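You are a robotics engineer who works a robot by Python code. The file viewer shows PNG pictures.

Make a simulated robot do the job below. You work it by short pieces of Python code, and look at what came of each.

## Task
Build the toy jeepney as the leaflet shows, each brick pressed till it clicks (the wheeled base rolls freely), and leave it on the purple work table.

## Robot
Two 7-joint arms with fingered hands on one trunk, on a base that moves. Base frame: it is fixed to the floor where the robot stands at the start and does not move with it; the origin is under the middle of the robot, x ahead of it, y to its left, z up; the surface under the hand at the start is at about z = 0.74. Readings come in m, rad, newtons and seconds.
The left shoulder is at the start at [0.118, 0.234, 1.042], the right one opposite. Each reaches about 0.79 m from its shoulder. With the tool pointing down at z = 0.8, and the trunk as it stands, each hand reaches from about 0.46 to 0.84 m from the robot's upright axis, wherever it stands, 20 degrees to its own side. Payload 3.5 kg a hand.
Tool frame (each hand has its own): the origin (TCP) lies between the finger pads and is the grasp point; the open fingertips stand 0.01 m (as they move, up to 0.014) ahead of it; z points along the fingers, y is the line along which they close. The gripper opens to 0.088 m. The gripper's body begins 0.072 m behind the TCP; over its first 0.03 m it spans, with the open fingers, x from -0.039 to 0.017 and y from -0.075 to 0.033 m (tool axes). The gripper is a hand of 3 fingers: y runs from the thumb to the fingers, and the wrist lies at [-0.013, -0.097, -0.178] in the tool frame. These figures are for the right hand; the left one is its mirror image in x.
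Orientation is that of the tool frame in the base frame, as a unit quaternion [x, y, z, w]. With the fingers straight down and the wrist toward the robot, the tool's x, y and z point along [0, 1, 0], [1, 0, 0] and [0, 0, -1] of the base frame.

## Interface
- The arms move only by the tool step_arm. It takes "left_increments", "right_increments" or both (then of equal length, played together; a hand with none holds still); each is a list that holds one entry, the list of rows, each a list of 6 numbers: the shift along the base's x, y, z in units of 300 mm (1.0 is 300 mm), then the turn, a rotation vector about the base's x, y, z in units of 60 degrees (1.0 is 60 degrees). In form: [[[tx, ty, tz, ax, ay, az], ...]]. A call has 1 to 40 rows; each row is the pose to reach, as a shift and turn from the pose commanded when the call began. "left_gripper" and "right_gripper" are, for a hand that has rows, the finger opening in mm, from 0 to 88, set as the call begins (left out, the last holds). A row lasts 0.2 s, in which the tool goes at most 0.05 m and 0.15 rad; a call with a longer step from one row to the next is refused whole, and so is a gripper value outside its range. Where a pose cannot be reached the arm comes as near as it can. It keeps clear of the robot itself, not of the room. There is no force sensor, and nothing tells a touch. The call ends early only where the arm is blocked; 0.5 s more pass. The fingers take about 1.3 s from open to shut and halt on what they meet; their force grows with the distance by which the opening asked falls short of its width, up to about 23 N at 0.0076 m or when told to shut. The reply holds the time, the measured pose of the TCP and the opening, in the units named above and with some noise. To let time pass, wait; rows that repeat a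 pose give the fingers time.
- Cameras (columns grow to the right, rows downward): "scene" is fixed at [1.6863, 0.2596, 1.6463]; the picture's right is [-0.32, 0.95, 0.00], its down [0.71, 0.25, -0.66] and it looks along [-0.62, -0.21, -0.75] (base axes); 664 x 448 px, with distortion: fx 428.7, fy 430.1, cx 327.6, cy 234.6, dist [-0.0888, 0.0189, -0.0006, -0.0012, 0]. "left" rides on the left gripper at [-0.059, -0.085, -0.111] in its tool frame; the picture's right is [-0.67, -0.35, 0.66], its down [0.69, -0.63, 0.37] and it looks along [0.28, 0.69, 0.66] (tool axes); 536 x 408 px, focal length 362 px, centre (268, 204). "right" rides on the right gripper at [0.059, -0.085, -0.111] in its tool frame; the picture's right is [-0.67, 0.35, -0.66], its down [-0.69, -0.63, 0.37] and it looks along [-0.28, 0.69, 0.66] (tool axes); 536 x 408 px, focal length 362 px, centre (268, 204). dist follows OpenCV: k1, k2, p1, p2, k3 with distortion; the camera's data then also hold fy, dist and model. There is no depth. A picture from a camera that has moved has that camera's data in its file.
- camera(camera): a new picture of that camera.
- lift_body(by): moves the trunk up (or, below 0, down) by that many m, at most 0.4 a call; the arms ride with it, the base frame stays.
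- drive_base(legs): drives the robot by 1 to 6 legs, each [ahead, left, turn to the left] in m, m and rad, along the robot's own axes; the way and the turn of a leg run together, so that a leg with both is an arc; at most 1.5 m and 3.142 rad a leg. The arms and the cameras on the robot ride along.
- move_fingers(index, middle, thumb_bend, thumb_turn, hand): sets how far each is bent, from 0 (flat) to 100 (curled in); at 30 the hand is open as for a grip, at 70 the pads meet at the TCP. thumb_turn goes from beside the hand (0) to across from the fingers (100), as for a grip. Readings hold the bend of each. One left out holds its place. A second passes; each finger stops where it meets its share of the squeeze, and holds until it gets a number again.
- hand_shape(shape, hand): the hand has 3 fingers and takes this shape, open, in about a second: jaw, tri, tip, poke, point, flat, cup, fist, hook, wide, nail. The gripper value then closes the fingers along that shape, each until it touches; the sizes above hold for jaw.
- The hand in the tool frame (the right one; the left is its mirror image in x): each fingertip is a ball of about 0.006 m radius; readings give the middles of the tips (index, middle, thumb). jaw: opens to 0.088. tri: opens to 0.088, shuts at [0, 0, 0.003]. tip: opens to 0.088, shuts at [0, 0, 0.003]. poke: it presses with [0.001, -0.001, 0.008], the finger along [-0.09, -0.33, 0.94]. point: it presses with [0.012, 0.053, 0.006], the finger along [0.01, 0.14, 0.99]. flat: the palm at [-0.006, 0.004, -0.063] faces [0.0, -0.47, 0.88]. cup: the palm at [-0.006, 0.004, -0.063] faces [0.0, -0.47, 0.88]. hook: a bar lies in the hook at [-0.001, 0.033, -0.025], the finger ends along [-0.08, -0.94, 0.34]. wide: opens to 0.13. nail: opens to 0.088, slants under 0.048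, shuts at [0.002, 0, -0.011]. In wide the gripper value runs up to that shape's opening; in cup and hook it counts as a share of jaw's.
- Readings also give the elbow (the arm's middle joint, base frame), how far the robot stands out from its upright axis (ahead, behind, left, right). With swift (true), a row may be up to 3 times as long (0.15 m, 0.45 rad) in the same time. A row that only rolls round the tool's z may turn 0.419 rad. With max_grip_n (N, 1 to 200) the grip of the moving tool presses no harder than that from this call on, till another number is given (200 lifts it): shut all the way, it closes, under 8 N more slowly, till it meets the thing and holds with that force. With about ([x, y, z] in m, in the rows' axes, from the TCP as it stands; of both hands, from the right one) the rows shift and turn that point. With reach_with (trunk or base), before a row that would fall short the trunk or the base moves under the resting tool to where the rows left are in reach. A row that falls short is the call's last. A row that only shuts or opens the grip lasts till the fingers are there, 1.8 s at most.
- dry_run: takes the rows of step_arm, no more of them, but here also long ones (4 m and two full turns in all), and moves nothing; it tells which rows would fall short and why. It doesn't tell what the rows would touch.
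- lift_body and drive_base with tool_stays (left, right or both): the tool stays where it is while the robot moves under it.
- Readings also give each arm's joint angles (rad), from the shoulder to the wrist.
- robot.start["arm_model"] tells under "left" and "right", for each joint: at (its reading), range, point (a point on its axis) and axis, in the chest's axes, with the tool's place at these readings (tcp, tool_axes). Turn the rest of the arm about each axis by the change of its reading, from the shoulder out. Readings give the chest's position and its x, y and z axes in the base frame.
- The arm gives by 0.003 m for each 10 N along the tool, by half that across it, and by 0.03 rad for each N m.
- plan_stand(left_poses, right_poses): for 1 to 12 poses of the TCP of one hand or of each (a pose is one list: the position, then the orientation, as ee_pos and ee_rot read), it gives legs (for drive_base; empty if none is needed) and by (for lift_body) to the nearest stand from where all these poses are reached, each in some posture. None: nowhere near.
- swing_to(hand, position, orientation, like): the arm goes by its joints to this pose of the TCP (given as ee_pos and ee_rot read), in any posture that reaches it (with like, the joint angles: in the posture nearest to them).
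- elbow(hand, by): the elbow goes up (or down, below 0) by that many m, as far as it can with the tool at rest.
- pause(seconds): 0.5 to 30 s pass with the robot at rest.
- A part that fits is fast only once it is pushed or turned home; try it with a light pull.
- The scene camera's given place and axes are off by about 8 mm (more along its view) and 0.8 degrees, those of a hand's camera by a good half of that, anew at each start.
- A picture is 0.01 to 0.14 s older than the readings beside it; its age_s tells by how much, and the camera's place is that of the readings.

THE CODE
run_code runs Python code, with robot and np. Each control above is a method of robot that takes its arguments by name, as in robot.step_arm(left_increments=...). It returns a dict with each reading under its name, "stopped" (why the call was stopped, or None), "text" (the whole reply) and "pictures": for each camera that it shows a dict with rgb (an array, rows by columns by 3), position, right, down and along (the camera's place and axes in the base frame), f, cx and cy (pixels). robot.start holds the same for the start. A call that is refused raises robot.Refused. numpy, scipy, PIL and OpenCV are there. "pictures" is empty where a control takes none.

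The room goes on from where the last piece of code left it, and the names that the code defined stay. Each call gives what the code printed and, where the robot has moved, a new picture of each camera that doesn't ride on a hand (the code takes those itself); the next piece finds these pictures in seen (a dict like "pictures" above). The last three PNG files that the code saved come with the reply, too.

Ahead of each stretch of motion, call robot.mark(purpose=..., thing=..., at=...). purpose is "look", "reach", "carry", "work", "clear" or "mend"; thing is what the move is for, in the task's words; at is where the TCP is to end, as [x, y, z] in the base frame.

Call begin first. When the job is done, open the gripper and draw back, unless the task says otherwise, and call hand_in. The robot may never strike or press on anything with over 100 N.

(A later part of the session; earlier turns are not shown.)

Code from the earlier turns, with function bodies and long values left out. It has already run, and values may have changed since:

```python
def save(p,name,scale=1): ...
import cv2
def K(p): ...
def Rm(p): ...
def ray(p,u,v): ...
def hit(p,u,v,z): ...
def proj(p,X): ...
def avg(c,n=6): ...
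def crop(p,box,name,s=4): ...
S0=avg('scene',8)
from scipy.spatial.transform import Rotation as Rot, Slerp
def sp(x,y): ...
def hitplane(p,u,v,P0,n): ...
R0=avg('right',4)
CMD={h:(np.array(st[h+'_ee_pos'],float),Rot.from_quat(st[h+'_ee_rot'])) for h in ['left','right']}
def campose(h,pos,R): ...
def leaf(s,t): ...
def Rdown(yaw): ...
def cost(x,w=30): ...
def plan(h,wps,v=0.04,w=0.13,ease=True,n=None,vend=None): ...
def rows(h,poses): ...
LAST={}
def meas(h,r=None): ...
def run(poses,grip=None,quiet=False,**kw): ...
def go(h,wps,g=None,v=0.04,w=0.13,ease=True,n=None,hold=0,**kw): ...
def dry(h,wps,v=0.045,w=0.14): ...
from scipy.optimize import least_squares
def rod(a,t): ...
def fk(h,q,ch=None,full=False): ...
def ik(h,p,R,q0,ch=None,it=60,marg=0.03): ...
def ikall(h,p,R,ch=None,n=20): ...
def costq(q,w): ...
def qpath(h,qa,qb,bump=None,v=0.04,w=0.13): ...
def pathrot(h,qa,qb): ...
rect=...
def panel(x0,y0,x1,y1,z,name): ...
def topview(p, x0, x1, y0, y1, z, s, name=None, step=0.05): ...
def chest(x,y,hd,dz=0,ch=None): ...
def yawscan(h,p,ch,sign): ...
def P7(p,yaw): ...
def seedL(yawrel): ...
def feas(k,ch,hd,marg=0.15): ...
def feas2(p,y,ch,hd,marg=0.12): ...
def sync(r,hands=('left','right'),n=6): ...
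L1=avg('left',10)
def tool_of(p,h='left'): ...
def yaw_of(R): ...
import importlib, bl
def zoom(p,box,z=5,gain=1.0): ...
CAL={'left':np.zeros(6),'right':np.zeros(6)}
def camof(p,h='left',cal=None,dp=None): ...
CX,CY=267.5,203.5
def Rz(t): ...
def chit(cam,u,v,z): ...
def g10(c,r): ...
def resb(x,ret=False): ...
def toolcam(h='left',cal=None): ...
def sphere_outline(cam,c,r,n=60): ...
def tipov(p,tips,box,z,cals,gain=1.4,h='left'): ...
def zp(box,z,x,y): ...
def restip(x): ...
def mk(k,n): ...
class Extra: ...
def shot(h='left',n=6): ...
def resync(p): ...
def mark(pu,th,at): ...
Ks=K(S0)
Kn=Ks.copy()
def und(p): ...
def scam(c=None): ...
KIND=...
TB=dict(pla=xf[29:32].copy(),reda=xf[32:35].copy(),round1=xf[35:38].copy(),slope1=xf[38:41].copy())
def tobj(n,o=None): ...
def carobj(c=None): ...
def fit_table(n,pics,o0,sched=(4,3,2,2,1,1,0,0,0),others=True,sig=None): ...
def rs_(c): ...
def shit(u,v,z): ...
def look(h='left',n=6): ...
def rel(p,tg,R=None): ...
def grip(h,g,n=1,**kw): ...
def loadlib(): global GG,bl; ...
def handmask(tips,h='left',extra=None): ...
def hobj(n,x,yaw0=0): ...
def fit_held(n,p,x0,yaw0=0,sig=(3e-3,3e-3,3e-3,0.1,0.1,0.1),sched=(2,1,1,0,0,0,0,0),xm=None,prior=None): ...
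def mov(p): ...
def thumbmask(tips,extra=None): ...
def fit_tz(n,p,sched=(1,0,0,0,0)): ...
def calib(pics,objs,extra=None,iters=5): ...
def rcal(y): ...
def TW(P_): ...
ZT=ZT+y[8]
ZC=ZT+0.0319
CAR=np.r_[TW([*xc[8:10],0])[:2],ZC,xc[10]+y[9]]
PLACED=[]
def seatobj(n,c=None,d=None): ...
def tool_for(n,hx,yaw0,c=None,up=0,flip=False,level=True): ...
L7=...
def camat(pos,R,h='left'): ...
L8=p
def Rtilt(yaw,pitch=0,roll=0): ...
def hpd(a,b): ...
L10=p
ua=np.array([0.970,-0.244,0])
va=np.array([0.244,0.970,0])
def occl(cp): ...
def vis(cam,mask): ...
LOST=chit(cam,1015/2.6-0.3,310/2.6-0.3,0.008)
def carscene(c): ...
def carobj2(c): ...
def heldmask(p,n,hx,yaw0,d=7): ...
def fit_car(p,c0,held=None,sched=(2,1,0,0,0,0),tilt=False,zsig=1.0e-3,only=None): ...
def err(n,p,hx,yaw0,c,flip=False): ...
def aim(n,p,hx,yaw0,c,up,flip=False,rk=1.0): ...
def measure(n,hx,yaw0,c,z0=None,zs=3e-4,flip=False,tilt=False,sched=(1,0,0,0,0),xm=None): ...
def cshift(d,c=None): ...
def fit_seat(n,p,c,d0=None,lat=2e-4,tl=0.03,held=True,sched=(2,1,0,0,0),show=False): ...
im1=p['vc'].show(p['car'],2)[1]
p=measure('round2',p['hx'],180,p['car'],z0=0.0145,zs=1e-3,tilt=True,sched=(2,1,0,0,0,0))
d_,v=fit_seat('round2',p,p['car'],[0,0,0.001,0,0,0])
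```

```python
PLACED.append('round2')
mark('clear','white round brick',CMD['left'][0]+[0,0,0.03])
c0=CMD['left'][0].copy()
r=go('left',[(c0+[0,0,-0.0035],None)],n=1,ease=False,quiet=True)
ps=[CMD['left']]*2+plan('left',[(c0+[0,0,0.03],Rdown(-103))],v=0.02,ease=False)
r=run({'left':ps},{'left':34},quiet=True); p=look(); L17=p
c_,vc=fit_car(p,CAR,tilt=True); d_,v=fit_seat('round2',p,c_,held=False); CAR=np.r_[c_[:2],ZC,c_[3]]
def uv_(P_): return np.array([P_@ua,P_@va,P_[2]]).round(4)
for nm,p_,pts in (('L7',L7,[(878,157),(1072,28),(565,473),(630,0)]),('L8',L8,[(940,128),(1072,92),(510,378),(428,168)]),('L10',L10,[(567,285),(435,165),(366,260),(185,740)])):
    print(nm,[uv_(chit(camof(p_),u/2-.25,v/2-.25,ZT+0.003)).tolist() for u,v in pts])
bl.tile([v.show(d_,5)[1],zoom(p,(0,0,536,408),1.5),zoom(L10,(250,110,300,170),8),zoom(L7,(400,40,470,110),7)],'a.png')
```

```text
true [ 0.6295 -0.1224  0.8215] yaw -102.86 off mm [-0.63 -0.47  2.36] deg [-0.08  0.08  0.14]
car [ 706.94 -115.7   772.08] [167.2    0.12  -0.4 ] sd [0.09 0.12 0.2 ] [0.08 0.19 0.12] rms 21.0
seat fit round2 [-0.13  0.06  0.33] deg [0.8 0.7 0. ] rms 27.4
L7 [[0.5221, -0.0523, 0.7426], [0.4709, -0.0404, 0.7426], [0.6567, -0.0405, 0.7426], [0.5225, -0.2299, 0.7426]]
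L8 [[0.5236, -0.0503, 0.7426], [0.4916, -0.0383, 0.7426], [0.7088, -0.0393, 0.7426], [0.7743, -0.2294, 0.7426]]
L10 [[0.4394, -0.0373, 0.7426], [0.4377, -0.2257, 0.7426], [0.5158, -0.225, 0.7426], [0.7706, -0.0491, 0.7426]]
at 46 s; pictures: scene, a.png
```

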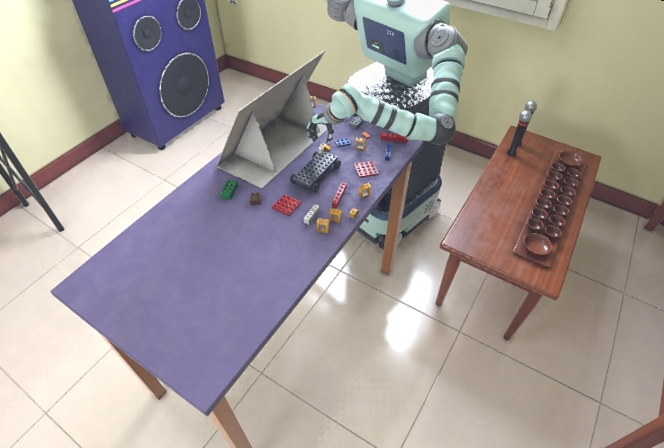

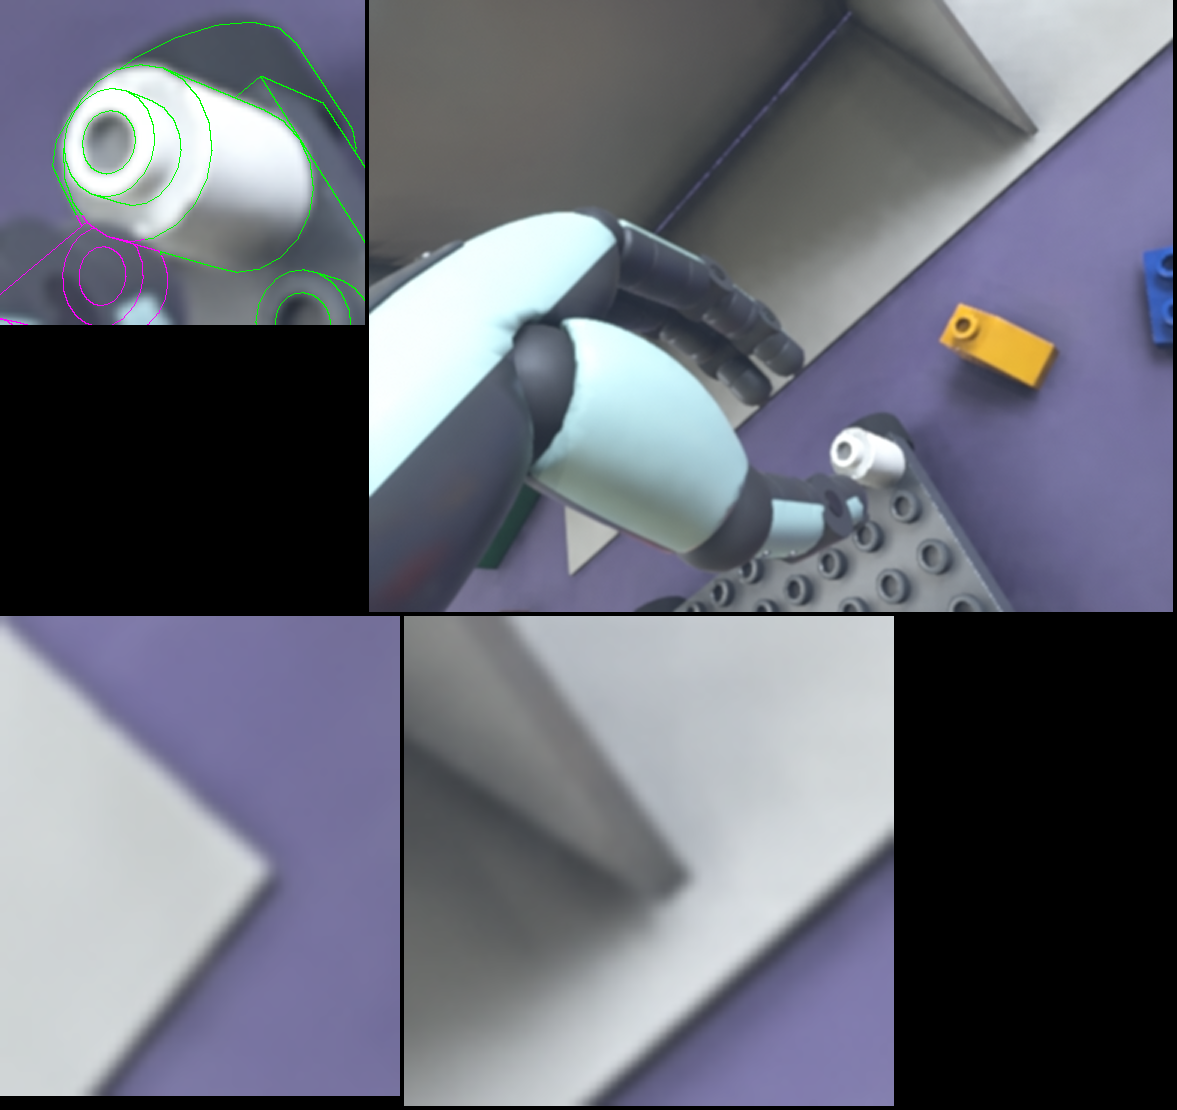

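```python
def UV(u,v,z): return ua*u+va*v+np.array([0,0,z])
Rn=Rtilt(-104.1,0,-15); print(Rn.apply([0,0,1])@ua)
tip=np.array(LAST['r']['left_fingertips'][0])
pa=UV(0.540,-0.075,0.775)-Rn.apply(tip); pb=UV(0.528,-0.075,0.775)-Rn.apply(tip)
wps=[(UV(0.585,-0.03,0.80),Rtilt(-104.1,0,-10)),(pa,Rn)]
d=dry('left',wps)
if 'every row' in d['text']:
    mark('mend','leaflet stand',pb)
    r=go('left',wps,v=0.03,quiet=True); p=look(); N0=p; Sa=avg('scene',10)
    save(p,'a.png',1.6)
```

```text
-0.25887544635406173
4 every row is in reach
left fingertips at the last pose, as now bent (base frame): [[0.503, -0.203, 0.776], [0.517, -0.207, 0.773], [0.519, -0.16, 0.776]]
true [ 0.5159 -0.1836  0.7803] yaw -103.83 off mm [-0.59  0.5   3.01] deg [-0.13  0.06  0.27]
at 47 s; pictures: scene, a.png
```

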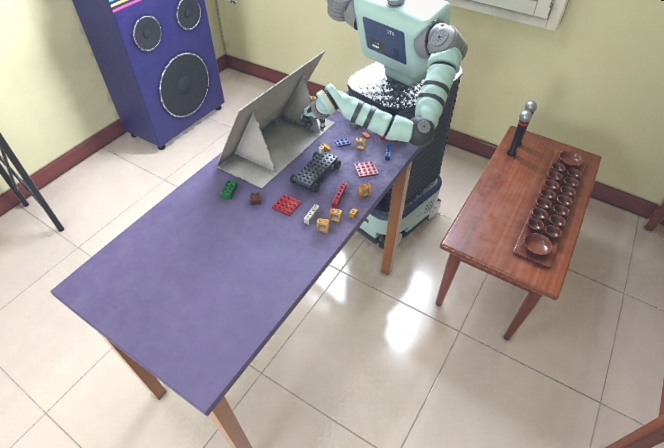

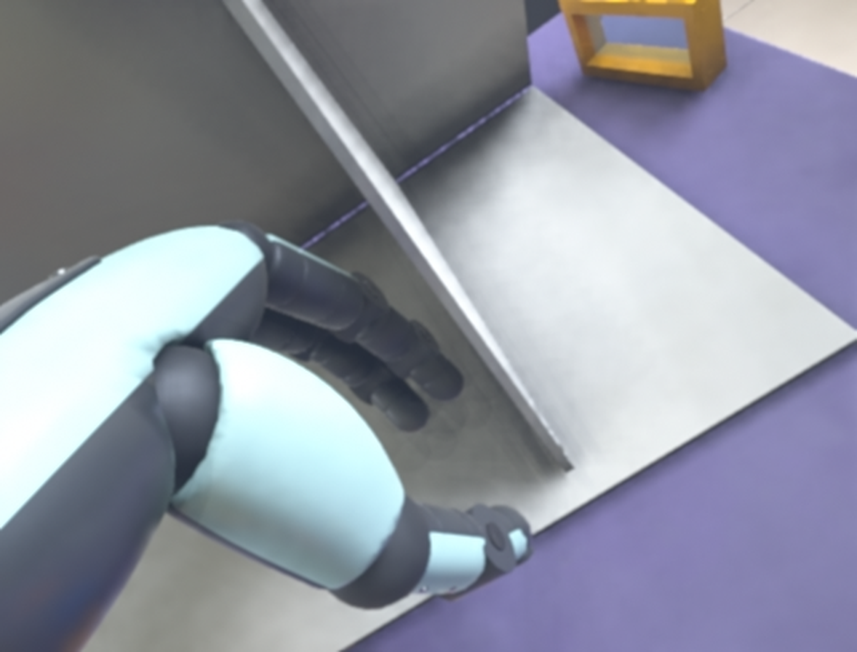

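```python
cam=camof(N0); foot=uv_(chit(cam,565/1.6,470/1.6,ZT+0.002)); tipw=uv_(N0['pos']+N0['R'].apply(tip)); gap=tipw[0]-0.0056-foot[0]; print(foot,tipw,gap)
r=go('left',[(CMD['left'][0]-ua*(gap+0.0035),None)],n=3,ease=False,hold=1,quiet=True); p=look(); N1=p; Sb=avg('scene',10); print(r['left_fingertips'])
a_=rect(dict(zip(['position','right','down','along','f','cx','cy'],[camof(N0)[0],*camof(N0)[1],361.7,CX,CY]),rgb=N0['rgb']),UV(0.36,-0.25,ZT),ua,va,0.2,0.24,2500)
b_=rect(dict(zip(['position','right','down','along','f','cx','cy'],[camof(N1)[0],*camof(N1)[1],361.7,CX,CY]),rgb=N1['rgb']),UV(0.36,-0.25,ZT),ua,va,0.2,0.24,2500)
df=np.clip(128+3*(Sb['rgb'].astype(int)-Sa['rgb']),0,255).astype(np.uint8)
bl.tile([np.dstack([a_[...,1],b_[...,1],b_[...,1]]),zoom(dict(rgb=df),(200,40,400,220),3.3),zoom(N1,(200,150,400,350),2)],'a.png',1600)
```

```text
[ 0.5258 -0.0522  0.7416] [ 0.5396 -0.0747  0.7781] 0.008199999999999874
true [ 0.5036 -0.1805  0.7783] yaw -103.78 off mm [-1.59  0.67  0.96] deg [-0.03 -0.02  0.32]
[[-0.0032, 0.0232, 0.0042], [0.0101, 0.0226, 0.0036], [0.0003, -0.0227, 0.0027]]
at 48 s; pictures: scene, a.png
```

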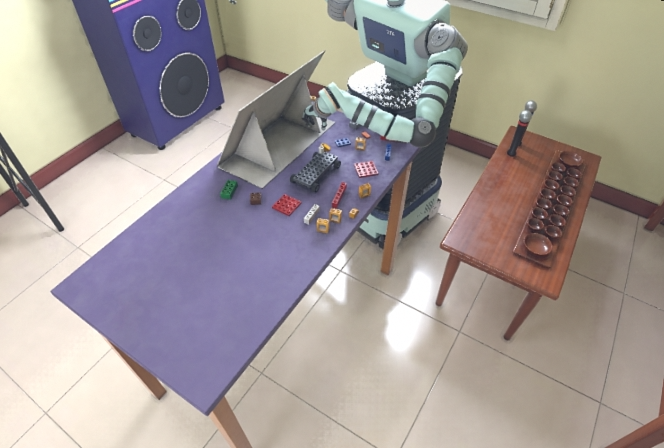

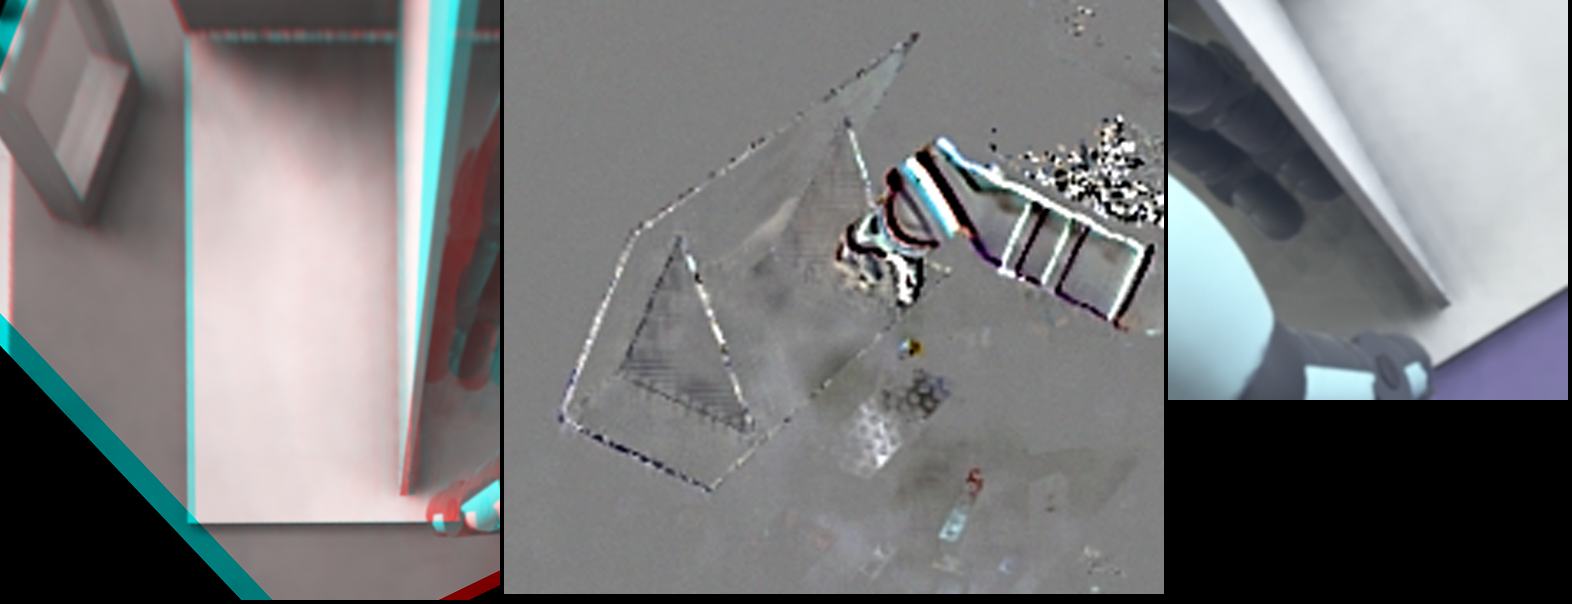

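```python
def fl(cam,pts): return [uv_(chit(cam,u/2,v/2,0))[:2].round(2).tolist() for u,v in pts]
print('L1 desk',fl(camof(L1),[(388,117),(318,85),(457,10),(372,2)]),'iron',fl(camof(L1),[(238,190),(300,95)]),'wall',fl(camof(L1),[(190,225),(335,5),(365,420),(420,440)]))
print('R0 desk',fl(camof(R0,'right'),[(757,193)]),'iron',fl(camof(R0,'right'),[(752,28),(810,127)]),'wall',fl(camof(R0,'right'),[(735,10),(870,185),(1000,640),(897,675)]),'dresser',fl(camof(R0,'right'),[(792,770),(805,708)]))
print('scene',[uv_(shit(u,v,0))[:2].round(2).tolist() for u,v in [(226,68),(161,148),(222,107),(62,230),(25,205),(0,190),(120,135),(480,160),(640,215),(386,273),(160,398)]])
print('lost',uv_(LOST),'wall',uv_(np.array([2.269,0.0426,0])),uv_(np.array([1.9883,1.2247,0])),uv_(np.array([2.3164,-0.1091,0])),'robot',uv_(np.array([0.096,0.038,0])))
# low reach in the robot's own axes (plan_stand from the present stand)
def RB(x,y,z,hd=-0.48): return np.array([0.096,0.0384,0])+Rz(hd)@np.array([x,y,z])
for yr in (0,-90):
  for z in (0.27,):
    for x,y in ((0.4,-0.25),(0.5,-0.25),(0.6,-0.25),(0.7,-0.25),(0.5,0),(0.6,0),(0.5,-0.45)):
        R_=Rtilt(yr-27.5,-12); r_=robot.plan_stand(right_poses=[[*map(float,RB(x,y,z)),*map(float,R_.as_quat())]]); print(yr,x,y,r_['text'].replace('\n',' '))
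```

```text
L1 desk [[3.62, -0.15], [4.68, -0.14], [3.63, -0.66], [4.66, -0.64]] iron [[4.88, 0.57], [4.85, -0.05]] wall [[5.34, 0.95], [5.23, -0.59], [2.42, 0.71], [2.12, 0.61]]
R0 desk [[3.71, -0.17]] iron [[4.98, 0.57], [4.97, -0.06]] wall [[4.87, 0.69], [5.46, -0.57], [3.39, -2.38], [2.47, -1.73]] dresser [[1.76, -1.39], [1.95, -1.37]]
scene [[-0.66, -1.75], [0.33, -1.4], [-0.22, -1.39], [1.11, -1.33], [1.11, -1.69], [1.13, -1.95], [0.38, -1.75], [-0.63, 0.33], [-0.69, 1.25], [0.42, 0.24], [1.43, -0.21]]
lost [1.6538 0.6664 0.008 ] wall [2.1905 0.595  0.    ] [1.6298 1.6731 0.    ] [2.2735 0.4594 0.    ] robot [0.0838 0.0603 0.    ]
0 0.4 -0.25 legs: [] by: -0.1
0 0.5 -0.25 legs: [[0.075, -0.075, 0.0]] by: -0.1
0 0.6 -0.25 legs: [[0.075, -0.075, 0.0], [0.0, 0.0, 0.524]] by: -0.1
0 0.7 -0.25 legs: [[0.075, -0.075, 0.0], [0.0, 0.0, 0.524]] by: -0.1
0 0.5 0 legs: [[0.075, 0.0, 0.0], [0.0, 0.0, 0.524]] by: -0.1
0 0.6 0 legs: [[0.075, 0.0, 0.0], [0.0, 0.0, 0.524]] by: -0.1
0 0.5 -0.45 legs: [[0.075, -0.225, 0.0], [0.0, 0.0, 0.262]] by: -0.1
-90 0.4 -0.25 legs: [[0.0, 0.0, 0.262]] by: -0.1
-90 0.5 -0.25 legs: [[0.075, 0.0, 0.0], [0.0, 0.0, 0.524]] by: -0.1
-90 0.6 -0.25 legs: [[0.075, -0.075, 0.0], [0.0, 0.0, 0.524]] by: -0.1
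-90 0.7 -0.25 legs: [[0.45, -0.525, 0.0], [0.0, 0.0, 1.571]] by: -0.1
-90 0.5 0 legs: [[0.075, 0.0, 0.0], [0.0, 0.0, 0.524]] by: -0.1
-90 0.6 0 legs: [[0.075, 0.0, 0.0], [0.0, 0.0, 0.524]] by: -0.1
-90 0.5 -0.45 legs: [[0.075, -0.15, 0.0], [0.0, 0.0, 0.262]] by: -0.1
at 48 s; pictures: scene
```

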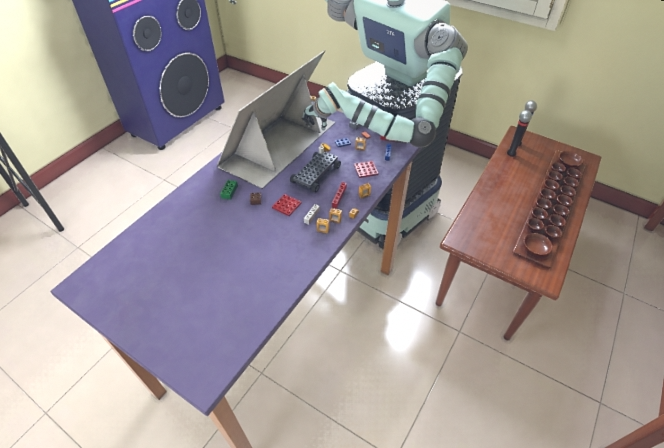

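```python
def base(): return np.array(LAST['r']['robot x, y, heading'])
def RB(x,y,z,b=None):
    b=base() if b is None else b; return np.array([b[0],b[1],0])+Rz(b[2])@np.array([x,y,z])
hd=np.degrees(base()[2])
pr=shot('right',2); CMD['right']=(pr['pos'],pr['R'])
wl=[(UV(0.56,0.02,0.815),Rtilt(-102,0,-8)),(UV(0.58,0.11,0.93),Rdown(-85)),(RB(0.50,0.25,1.09),Rdown(hd-25))]
Rr=Rtilt(hd,-10); sl=Slerp([0,1],Rot.concatenate([CMD['right'][1],Rr]))
wr=[(RB(0.45,-0.40,1.10),sl(0.45)),(RB(0.52,-0.23,1.09),Rr)]
d1=dry('left',wl); d2=dry('right',wr)
if 'every row' in d1['text'] and 'every row' in d2['text']:
    mark('mend','leaflet stand',RB(0.52,-0.23,1.09))
    pr_=plan('right',wr); r=run({'left':plan('left',wl,n=len(pr_)),'right':pr_}); print(r['text'])
```

```text
10 every row is in reach
left fingertips at the last pose, as now bent (base frame): [[0.663, 0.01, 1.088], [0.674, 0.019, 1.089], [0.638, 0.049, 1.089]]
12 every row is in reach
right fingertips at the last pose, as now bent (base frame): [[0.496, -0.421, 1.082], [0.491, -0.434, 1.081], [0.408, -0.381, 1.101]]
left at [0.6518 0.0307 1.0921] err mm [-3.1  1.4  2.1] deg [ 0.15 -0.07 -0.05] w 0.0321 rows 14 t 52.1
right at [ 0.4518 -0.4049  1.0932] err mm [0.8 0.8 3.2] deg [-0.08  0.04  0.17] w 0.0878 rows 14 t 52.1
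clock: 52.1
left_ee_pos: [0.6518, 0.0307, 1.0921]
left_ee_rot: [0.947, 0.321, 0.001, -0.001]
left_grip_width: 0.0321
left_shape: jaw
left_bend: [55.0, 55.0, 56.0, 100.0]
left_fingertips: [[-0.0047, 0.0234, 0.0044], [0.0101, 0.0226, 0.0036], [0.0003, -0.0232, 0.0035]]
left_joint angles: [1.592, 1.492, -0.52, 1.941, 2.306, -1.899, 1.096]
left_elbow: [0.554, 0.3515, 1.1105]
right_ee_pos: [0.4518, -0.4049, 1.0932]
right_ee_rot: [0.851, 0.518, -0.046, -0.074]
right_grip_width: 0.0878
right_shape: jaw
right_bend: [30.0, 30.0, 30.0, 97.0]
right_fingertips: [[0.0047, 0.0484, 0.0022], [-0.0092, 0.0503, 0.0033], [0.0002, -0.0498, 0.0008]]
right_joint angles: [2.011, 1.375, -1.014, 1.801, -2.234, 2.126, -2.964]
right_elbow: [0.1499, -0.4936, 1.1607]
left joints allow a turn about the tool's z of: [0.873, -1.92]
right joints allow a turn about the tool's z of: [2.094, -0.175]
trunk travel left (down, up): [-0.125, 0.33]
robot x, y, heading: [0.096, 0.0384, -0.48]
stands out: [0.59, 0.248, 0.56, 0.517]
chest position: [0.1461, 0.0122, 1.0403]
chest axes: [[0.8515, -0.4414, -0.2832], [0.4602, 0.8878, -0.0001], [0.2515, -0.1302, 0.959]]
at 52 s; pictures: scene
```

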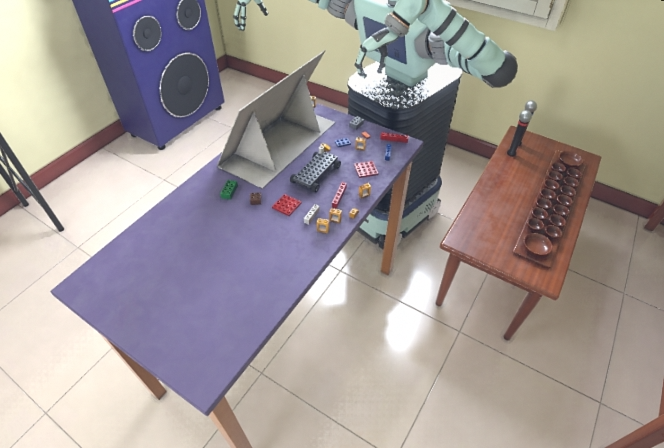

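```python
TH=np.arctan2(ua[1],ua[0])
def legs_to(targets,b=None):
    """targets in (u,v,heading deg from u)"""
    b=(base() if b is None else b).copy(); L=[]; path=[]
    for u,v,h in targets:
        P_=UV(u,v,0); th=np.radians(h)+TH-b[2]; d=Rz(-b[2]-th/2)@(P_-[b[0],b[1],0]); k=np.sinc(th/2/np.pi); a=d/k; L.append([float(a[0]),float(a[1]),float(th)])
        for s_ in np.linspace(0,1,11):
            q=np.array([b[0],b[1],0])+Rz(b[2]+th*s_/2)@a*s_*np.sinc(th*s_/2/np.pi); path.append((*uv_(q)[:2],b[2]+th*s_-TH))
        b=np.array([P_[0],P_[1],b[2]+th])
    return L,np.array(path)
def rectdist(P_,path,hx,hy):
    d=np.array(P_)-path[:,:2]; c,s_=np.cos(path[:,2]),np.sin(path[:,2]); x=np.abs(d[:,0]*c+d[:,1]*s_)-hx; y=np.abs(-d[:,0]*s_+d[:,1]*c)-hy
    return (np.hypot(np.maximum(x,0),np.maximum(y,0))+np.minimum(np.maximum(x,y),0)).min()
def clear_report(path):
    legs=[(0.42,0.24),(0.42,-0.22),(1.42,0.245),(1.43,-0.21)]; edge=[(u,v) for u in np.linspace(0.37,1.47,23) for v in (-0.275,0.285)]+[(u,v) for u in (0.37,1.47) for v in np.linspace(-.275,.285,12)]
    print('legs',round(min(rectdist(l,path,0.24,0.2) for l in legs)-0.03,3),'top edge',round(min(rectdist(e,path,0.19,0.17) for e in edge),3),'vmin',path[:,1].min().round(2),'umin',path[:,0].min().round(2))
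L,path=legs_to([(0.06,-0.46,12),(0.60,-0.67,105)]); print(L); clear_report(path)
mark('mend','leaflet stand',UV(0.652,-0.096,0.978))
r=robot.drive_base(legs=L); LAST['r']=r; print(r['stopped'],r['clock'],uv_(np.r_[base()[:2],0]),np.degrees(base()[2]-TH))
def rebase():
    for h in ('left','right'):
        p=shot(h,3); CMD[h]=(p['pos'],p['R']); print(h,uv_(p['pos']),round(yaw_of(p['R']),1))
rebase(); p=shot('right',8); E0=p; save(p,'a.png',1.6)
```

```text
[[-0.017578731564925964, -0.5252922087363484, 0.4430059499818666], [0.11537175238805575, -0.6380462973592265, 1.6231562043547265]]
legs 0.039 top edge 0.062 vmin -0.71 umin 0.04
None 59.1 [ 0.6029 -0.664   0.    ] 103.55831475305642
left [ 0.2435 -0.2391  1.0908] 64.6
right [ 0.7009 -0.1016  1.0937] 89.5
at 59 s; pictures: scene, a.png
```

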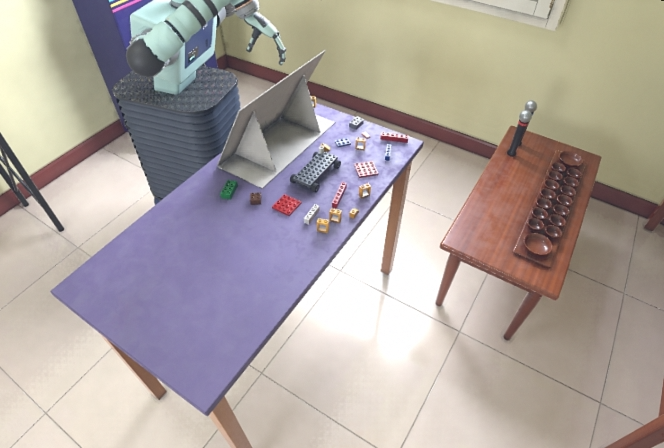

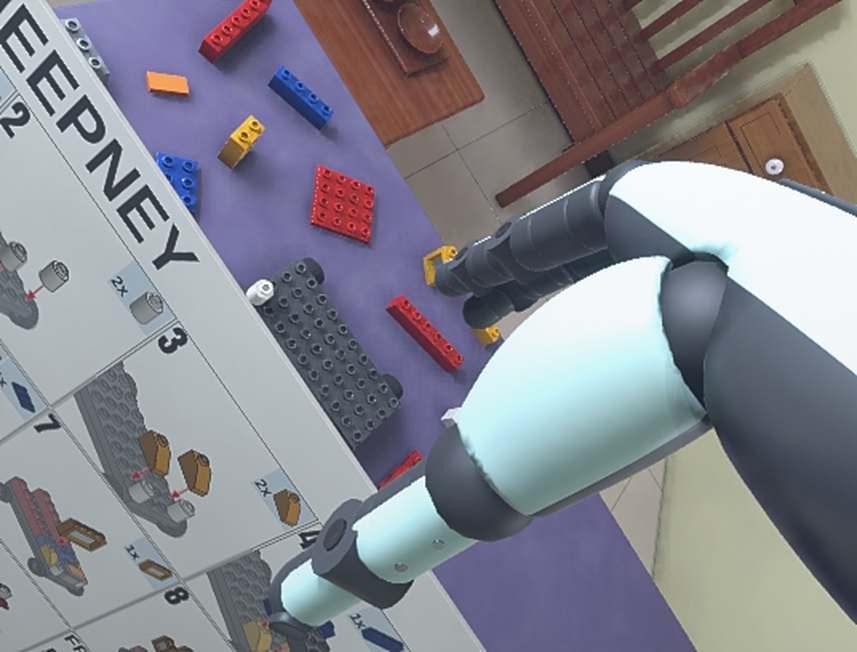

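```python
_hm_left=handmask
def handmask(tips,h='left',extra=None):
    if h=='left': return _hm_left(tips,h,extra)
    m=np.ones((408,536),np.uint8); tc=toolcam(h)
    def hull(pts,balls):
        P_=np.vstack([np.array(pts,float)/2]+[sphere_outline(tc,np.array(c),r) for c,r in balls]); cv2.fillConvexPoly(m,cv2.convexHull(P_.round().astype(np.int32)),0)
    cv2.fillPoly(m,[(np.array([(1072,255),(920,200),(800,192),(750,220),(750,340),(640,400),(565,520),(525,590),(600,700),(670,665),(875,545),(1040,816),(1072,816)])/2).astype(np.int32)],0)
    hull([(770,210),(640,258),(770,345)],[(tips[0],0.0068),(tips[1],0.0068)]); hull([(570,520),(670,665),(600,720)],[(tips[2],0.0085)])
    for e in extra or []: cv2.fillPoly(m,[np.array(e,np.int32)],0)
    return m>0
TB['blue']=fit_table('blue',[S0],TB['blue'],(1,0,0,0))[0]
mE=handmask(E0['tips'],'right',[[(0,0),(25,0),(305,408),(0,408)]]); mR=handmask(R0['tips'],'right')
def sc_(p,k,n):
    return lambda x:(camof(p,'right',x[:6],x[6+6*k:12+6*k]),[carobj() if n=='car' else tobj(n)])
vs=[bl.View(E0['rgb'],sc_(E0,0,n),mE,0.6) for n in ('car','pla','reda','redb','blue')]+[bl.View(R0['rgb'],sc_(R0,1,n),mR,0.6) for n in ('car','reda','plb','white','brown','slope1')]
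x=np.r_[CAL['right'],np.zeros(12)]; sig=np.r_[[.006]*3,[.012]*3,np.tile([1e-3]*3+[2e-3]*3,2)]
ex_=Extra(lambda x:restip(np.r_[CAL['left'],x[:6]])[8:]/0.7)
x,sd=bl.solve(vs+[ex_],x,np.tile([3e-4]*3+[1e-3]*3,3),(np.zeros(18),sig),(3,2,1,1,0,0,0)); print(x*1e3,sd[:6]*1e3,ex_.f(x)); CAL['right']=x[:6].copy()
Se=avg('scene',12); pl_=shot('left',6)
bl.tile([vs[0].show(x,3)[1],zoom(Se,(205,40,345,195),6),zoom(pl_,(0,0,536,408),1.2)],'a.png')
```

```text
[-8.8166  1.7395  5.5052 14.2143 -6.8455 -4.4716  0.0095 -1.0441 -0.1412 -2.0907  1.837  -0.803   2.2178 -0.8169  1.7232 -0.2747  0.1825  0.7637] [0.3245 0.4363 0.4016 0.6989 0.857  0.8498] [-0.1022  0.8053 -0.0433 -0.9611]
at 59 s; pictures: a.png
```

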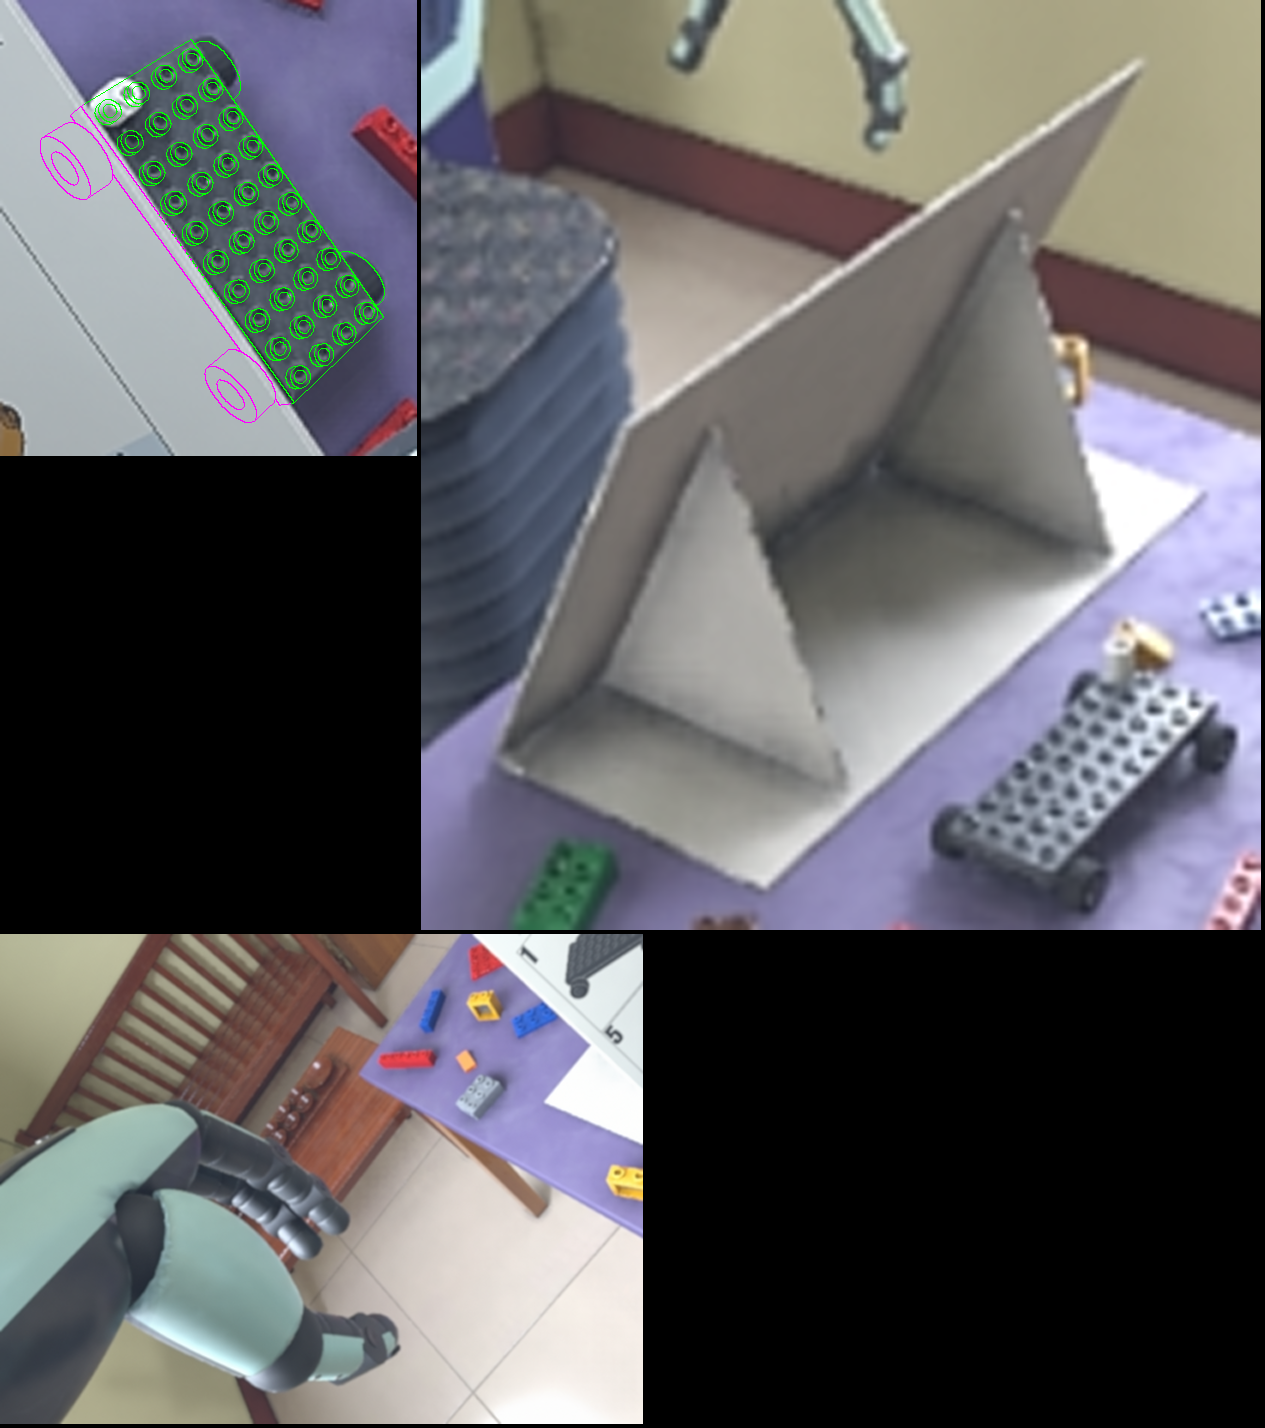

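```python
def sund(u,v): return cv2.undistortPoints(np.array([[[u,v]]],float),Ks,np.array(S0['dist']),P=Kn)[0,0]
def easel_pts(g):
    # own axes: x along the edge, y toward the lip, z up; origin under the middle of the back corner
    W,D,Lb,al=g; ty,tz=Lb*np.sin(al),Lb*np.cos(al)
    return dict(bF=[W/2,0,0.002],bN=[-W/2,0,0.002],lF=[W/2,D,0.002],lN=[-W/2,D,0.002],tF=[W/2,ty,tz],tN=[-W/2,ty,tz])
def EW(e,P_): return np.array(P_)@Rz(e[2]).T+[e[0],e[1],ZT]
zb_=(205,40)
so=dict(bF=zp(zb_,6,499-421,762),lF=zp(zb_,6,766-421,887),lN=zp(zb_,6,1205-421,492),tF=zp(zb_,6,625-421,428),tN=zp(zb_,6,1142-421,62))
def linedist(cam,A,B,uv):
    a,b=bl.proj3(cam,np.array([A,B])); d=(b-a)/np.linalg.norm(b-a); return d[0]*(uv[1]-a[1])-d[1]*(uv[0]-a[0])
camE=camof(E0,'right',CAL['right'],x[6:12])
def rese(y):
    P_={k:EW(y[:3],v) for k,v in easel_pts(y[3:]).items()}; o=[(bl.proj3(scam(),P_[k])[0]-sund(*uv))/0.5 for k,uv in so.items()]
    o.append([linedist(camE,P_['tF'],P_['tN'],np.array(uv)/1.6-0.2)/1.5 for uv in ((36,0),(262,318),(497,651))])
    o.append((bl.proj3(camof(pl_),P_['lN'])[0]-(np.array([546,1102-934])/1.2))/1.5)
    o.append((bl.proj3(camof(N1),P_['bN'])[0]-bl.proj3(camof(N1),chit(camof(N0),532/1.6,86/1.6,ZT+.002)-ua*0.002)[0])/2)
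    o.append([(y[3]-0.42)/0.002,(y[5]-0.297)/0.002]); return np.concatenate(o)
s=least_squares(rese,np.r_[UV(0.65,-0.23,0)[:2],TH,0.42,0.188,0.297,0.5],x_scale=1e-3); EA0=s.x[:3].copy(); EG=s.x[3:].copy(); print(uv_(np.r_[EA0[:2],0]),np.degrees(EA0[2]-TH),EG[:3],np.degrees(EG[3]),s.fun.round(1))
print({k:uv_(EW(EA0,v)).tolist() for k,v in easel_pts(EG).items()})
```

```text
[ 0.6476 -0.2285  0.    ] 0.18712208621888474 [0.4199 0.187  0.3033] 29.355135644955993 [ 0.1  1.6  0.3  1.6 -1.3  0.4  2.1  0.2  0.5 -0.  -0.9  1.   2.5 -0.6  1.4  0.2  1.4 -0.   3.2]
{'bF': [0.8576, -0.2278, 0.7416], 'bN': [0.4376, -0.2291, 0.7416], 'lF': [0.857, -0.0408, 0.7416], 'lN': [0.437, -0.0421, 0.7416], 'tF': [0.8571, -0.079, 1.004], 'tN': [0.4371, -0.0804, 1.004]}
at 59 s; pictures: none, as the robot has not moved
```

```python
al=EG[3]; bd=np.array([0,np.sin(al),np.cos(al)]); gE=bd*(EG[2]+0.001-0.028)
yE=np.degrees(EA0[2])+90; RgE=Rtilt(yE,-15); gp=EW(EA0,gE)-RgE.apply([-0.001,0,0.003]); up_=Rz(EA0[2])@bd; print(uv_(gp))
wps=[(gp+up_*0.05+[0,0,0.008],RgE)]
d=dry('right',wps+[(gp,RgE)])
if 'every row' in d['text']:
    r=go('right',wps,g=40,v=0.03,quiet=True,hold=1); p=look('right'); E1=p; print(r['right_joint angles'])
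    im=p['rgb'].copy(); P_=easel_pts(EG); a=bl.proj3(camof(p,'right'),np.array([EW(EA0,np.array(P_['tF'])*[0.3,1,1]),EW(EA0,np.array(P_['tN'])*[0.5,1,1]),EW(EA0,gE)])).astype(int)
    cv2.line(im,tuple(a[0].tolist()),tuple(a[1].tolist()),(0,255,0),1); cv2.circle(im,tuple(a[2].tolist()),3,(255,0,0),1); bl.tile([zoom(dict(rgb=im),(0,0,536,408),1.6)],'a.png')
```

```text
[ 0.6461 -0.0922  0.9834]
4 every row is in reach
right fingertips at the last pose, as now bent (base frame): [[0.611, -0.202, 0.969], [0.625, -0.205, 0.967], [0.593, -0.296, 0.995]]
true [ 0.6106 -0.2245  1.0342] yaw 76.14 off mm [ 0.7  -1.3  -0.79] deg [-0.1   0.12  0.05]
[1.972, 1.152, -1.122, 1.66, -2.354, 2.138, -2.71]
at 61 s; pictures: scene, a.png
```

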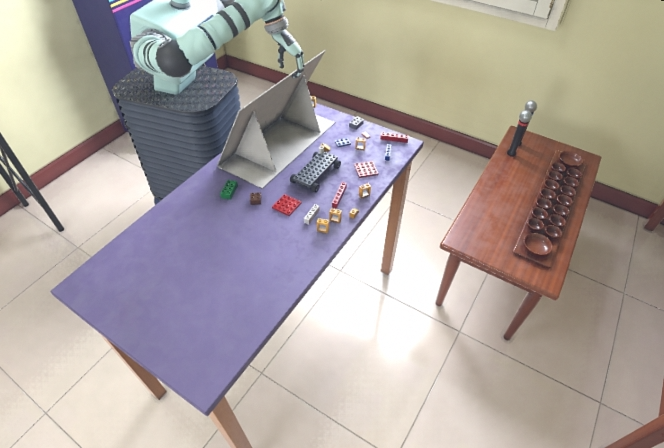

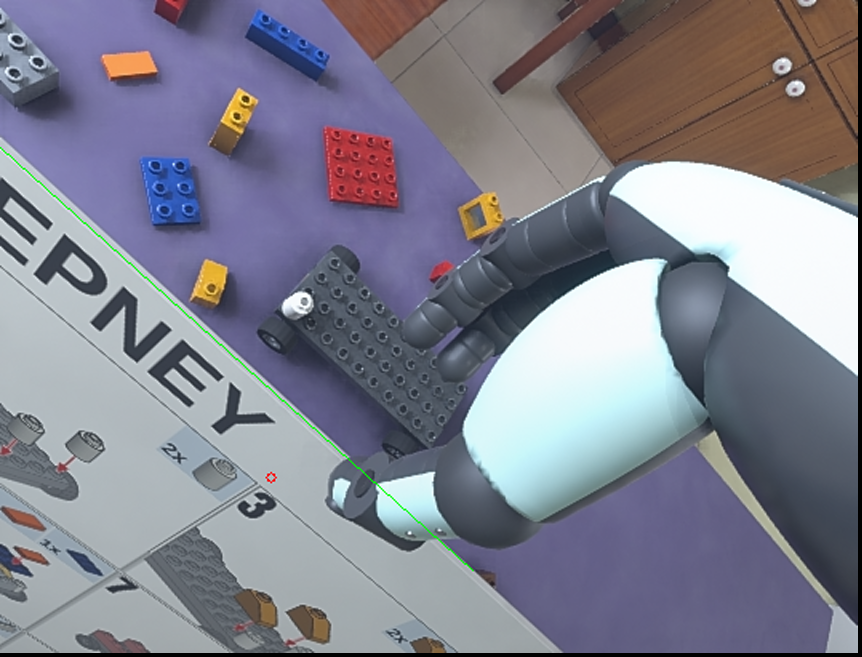

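```python
camE1=camof(E1,'right')
def rese2(y):
    P_={k:EW(y[:3],v) for k,v in easel_pts(y[3:]).items()}
    return np.r_[rese(y)[:-1],[linedist(camE1,P_['tF'],P_['tN'],np.array(uv)/1.6-0.2)/1.5 for uv in ((0,136),(345,448),(560,651))]]
s=least_squares(rese2,np.r_[EA0,EG],x_scale=1e-3); EA0=s.x[:3].copy(); EG=s.x[3:].copy(); print(uv_(np.r_[EA0[:2],0]),np.degrees(EA0[2]-TH),EG[:3],np.degrees(EG[3]),s.fun.round(1))
al=EG[3]; bd=np.array([0,np.sin(al),np.cos(al)]); gE=bd*(EG[2]-0.028)+np.array([0,-np.cos(al),np.sin(al)])*0.0015
gp=EW(EA0,gE)-RgE.apply([-0.001,0,0.003]); print(uv_(gp))
r=go('right',[(gp,RgE)],v=0.025,quiet=True); p=look('right'); E2=p
r=grip('right',0,max_grip_n=200); p=look('right'); E3=p
bl.tile([zoom(E2,(0,0,536,408),1.3),zoom(E3,(0,0,536,408),1.3)],'a.png')
```

```text
[ 0.6472 -0.2304  0.    ] -0.022439031158132904 [0.4195 0.1889 0.3054] 29.69292914841393 [-0.9  0.8 -0.2  1.5 -1.1  0.7  1.9 -0.5  1.  -0.3 -2.5  0.   2.2 -0.8  1.1 -0.1  1.  -0.3  1.3  1.2 -1.5]
[ 0.6463 -0.0935  0.9842]
true [ 0.6048 -0.2493  0.9852] yaw 76.13 off mm [ 0.97 -0.99  0.99] deg [-0.15  0.14  0.03]
w 0.0 tips [[4.4, 3.4, 2.9], [-9.2, 4.2, 4.7], [0.5, -6.8, 1.6]] t 64.1
true [ 0.6047 -0.2488  0.9847] yaw 76.17 off mm [ 0.94 -0.55  0.45] deg [-0.2   0.14  0.08]
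at 64 s; pictures: scene, a.png
```

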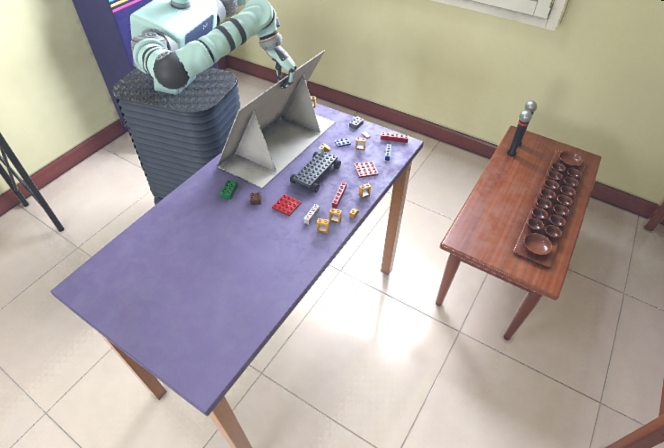

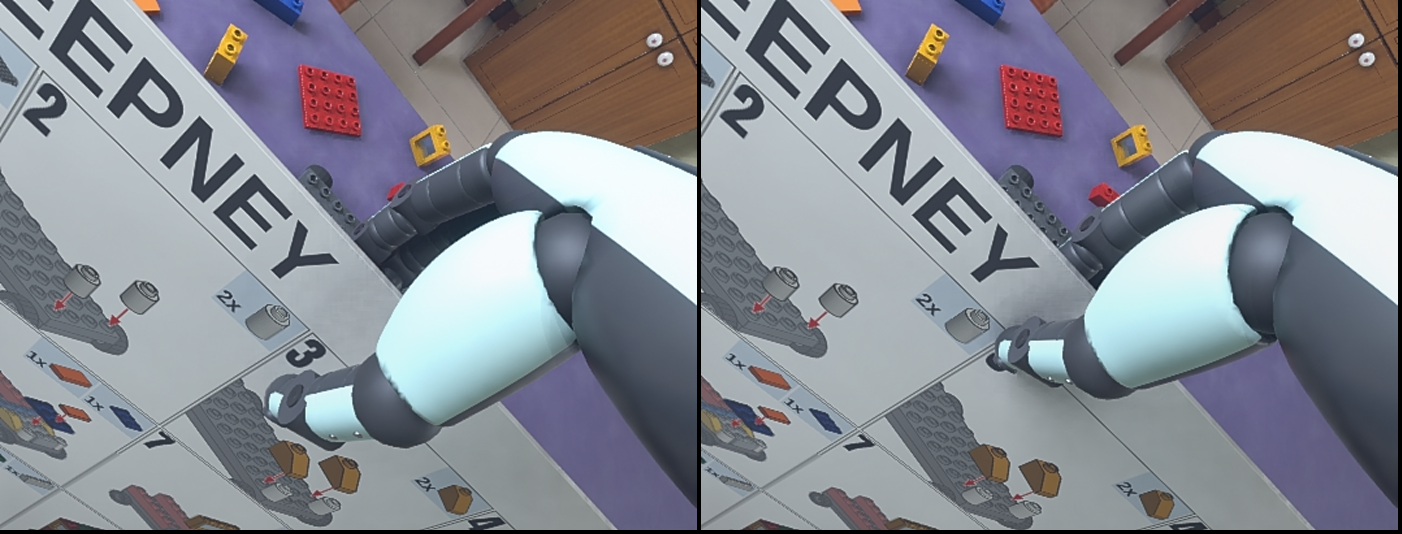

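```python
def Tm(R,p): T=np.eye(4); T[:3,:3]=R; T[:3,3]=p; return T
def Ttool(p): return Tm(p['R'].as_matrix(),p['pos'])
TE0=Tm(Rz(EA0[2]),[EA0[0],EA0[1],ZT]); TET0=np.linalg.inv(Ttool(E2))@TE0   # stand in tool axes
nE=np.array([0,-np.cos(al),np.sin(al)]); tcR=toolcam('right')
mref=np.zeros((408,536),np.uint8); cv2.fillPoly(mref,[np.array([(0,0),(92,0),(255,170),(235,235),(190,290),(200,345),(330,352),(370,335),(435,408),(0,408)])],255)
gref=cv2.cvtColor(E2['rgb'],cv2.COLOR_RGB2GRAY); f0=cv2.goodFeaturesToTrack(gref,250,0.02,7,mask=cv2.erode(mref,np.ones((15,15),np.uint8),borderValue=0))[:,0]
def onboard(uv,T):
    Ti=np.linalg.inv(T); o=Ti[:3,:3]@tcR[0]+Ti[:3,3]; d=np.c_[(uv-[CX,CY])/361.7,np.ones(len(uv))]@tcR[1]@Ti[:3,:3].T
    return o+d*((0.003-o@nE)/(d@nE))[:,None]
F3=onboard(f0,TET0); TET=TET0.copy()
def track(p,T=None):
    T=(TET if T is None else T).copy(); g=cv2.cvtColor(p['rgb'],cv2.COLOR_RGB2GRAY)
    def nz(a): a=a.astype(np.float32); a=a-cv2.GaussianBlur(a,(0,0),9); return np.clip(128+35*a/np.sqrt(cv2.GaussianBlur(a*a,(0,0),12)+9),0,255).astype(np.uint8)
    for it in range(4):
        f1=bl.proj3(tcR,F3@T[:3,:3].T+T[:3,3]).astype(np.float32); Hm,_=cv2.findHomography(f0,f1); w=cv2.warpPerspective(gref,Hm,(536,408),borderMode=cv2.BORDER_REPLICATE)
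        f2,ok,_=cv2.calcOpticalFlowPyrLK(nz(w),nz(g),f1,None,winSize=(21,21),maxLevel=3 if it<2 else 1); ok=ok[:,0]>0
        def rf(y): return (bl.proj3(tcR,(F3[ok]@T[:3,:3].T+T[:3,3])@cv2.Rodrigues(y[3:])[0].T+y[:3])-f2[ok]).ravel()
        s=least_squares(rf,np.zeros(6),loss='cauchy',f_scale=2.0 if it<2 else 0.5,x_scale=1e-3); T=Tm(cv2.Rodrigues(s.x[3:])[0],s.x[:3])@T
    D=T@np.linalg.inv(TET0); W=Ttool(p)@T; P_={k:W[:3,:3]@v+W[:3,3] for k,v in easel_pts(EG).items()}
    print('slip mm',(D[:3,3]*1e3).round(1),'deg',np.degrees(cv2.Rodrigues(D[:3,:3])[0].ravel()).round(1),'med px',np.median(np.abs(s.fun)).round(2),'| yaw,pitch,roll',Rot.from_matrix(W[:3,:3]).as_euler('ZXY',degrees=True).round(1),'z',{k:round(float(v[2]),4) for k,v in P_.items() if k[0]!='t'})
    p['TET']=T; p['W']=W; p['EP']=P_; return T
TET=track(E3)
def tool_from_easel(W,T=None):
    M=W@np.linalg.inv(TET if T is None else T); return M[:3,3],Rot.from_matrix(M[:3,:3])
def pose_e(x,y,z,yaw,pitch): return Tm(Rz(yaw)@rod(np.array([1.,0,0]),np.radians(pitch)),[x,y,z])
off=E3['off']
def cmd_e(*a): q,R_=tool_from_easel(pose_e(*a)); return q-off,R_
wps=[cmd_e(EA0[0],EA0[1],ZT,EA0[2],a) for a in (6,12,17)]
d=dry('right',wps+[cmd_e(EA0[0],EA0[1],ZT+0.06,EA0[2],17)])
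if 'every row' in d['text']:
    r=go('right',wps,v=0.022,quiet=True); p=look('right'); TET=track(p); print(r['right_fingertips'])
```

```text
slip mm [-0.2 -1.7 -0.6] deg [-0.3  0.   0. ] med px 0.02 | yaw,pitch,roll [-14.1   0.2  -0. ] z {'bF': 0.7416, 'bN': 0.7415, 'lF': 0.7424, 'lN': 0.7423}
4 every row is in reach
right fingertips at the last pose, as now bent (base frame): [[0.582, -0.319, 1.07], [0.596, -0.322, 1.069], [0.584, -0.331, 1.071]]
true [ 0.5862 -0.3234  1.0109] yaw 76.25 off mm [ 1.1  -1.04 -2.33] deg [-0.23  0.05  0.08]
slip mm [ 0.2 -1.8 -1.2] deg [-0.8 -0.4  1.9] med px 0.03 | yaw,pitch,roll [-15.8  17.3  -0.4] z {'bF': 0.7405, 'bN': 0.7375, 'lF': 0.7967, 'lN': 0.7937}
[[0.0044, 0.0034, 0.0029], [-0.0089, 0.0033, 0.0026], [0.0008, -0.0062, 0.0011]]
at 66 s; pictures: scene
```

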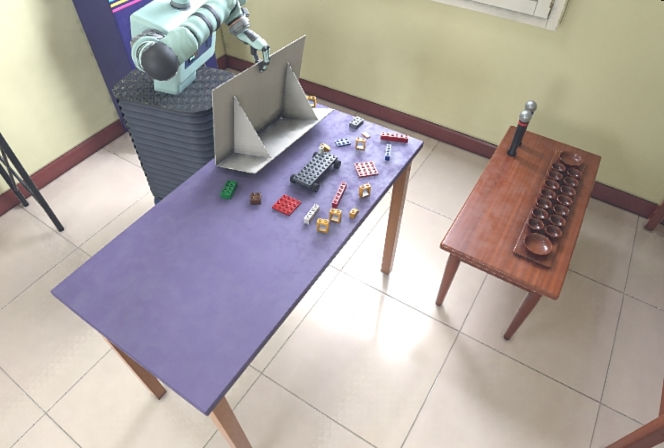

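```python
c0,R0c=CMD['right']
mark('mend','leaflet stand',c0+[0,0,0.085])
r=go('right',[(c0+[0,0,0.04],None),(c0+[0,0,0.085]-va*0.01,None)],v=0.022,quiet=True); p=look('right'); TET=track(p); print(r['right_fingertips'],r['right_joint angles'])
```

```text
true [ 0.583  -0.3328  1.098 ] yaw 76.19 off mm [ 0.31 -0.68 -0.28] deg [-0.11  0.2   0.03]
slip mm [ 0.2 -1.8 -1.1] deg [-0.7 -1.1  2.2] med px 0.03 | yaw,pitch,roll [-16.   17.3  -1. ] z {'bF': 0.8294, 'bN': 0.8227, 'lF': 0.8855, 'lN': 0.8788}
[[0.0044, 0.0034, 0.0029], [-0.0089, 0.0033, 0.0026], [0.0008, -0.0062, 0.0011]] [2.206, 1.279, -1.065, 2.136, -2.421, 2.332, -2.461]
at 67 s; pictures: scene
```

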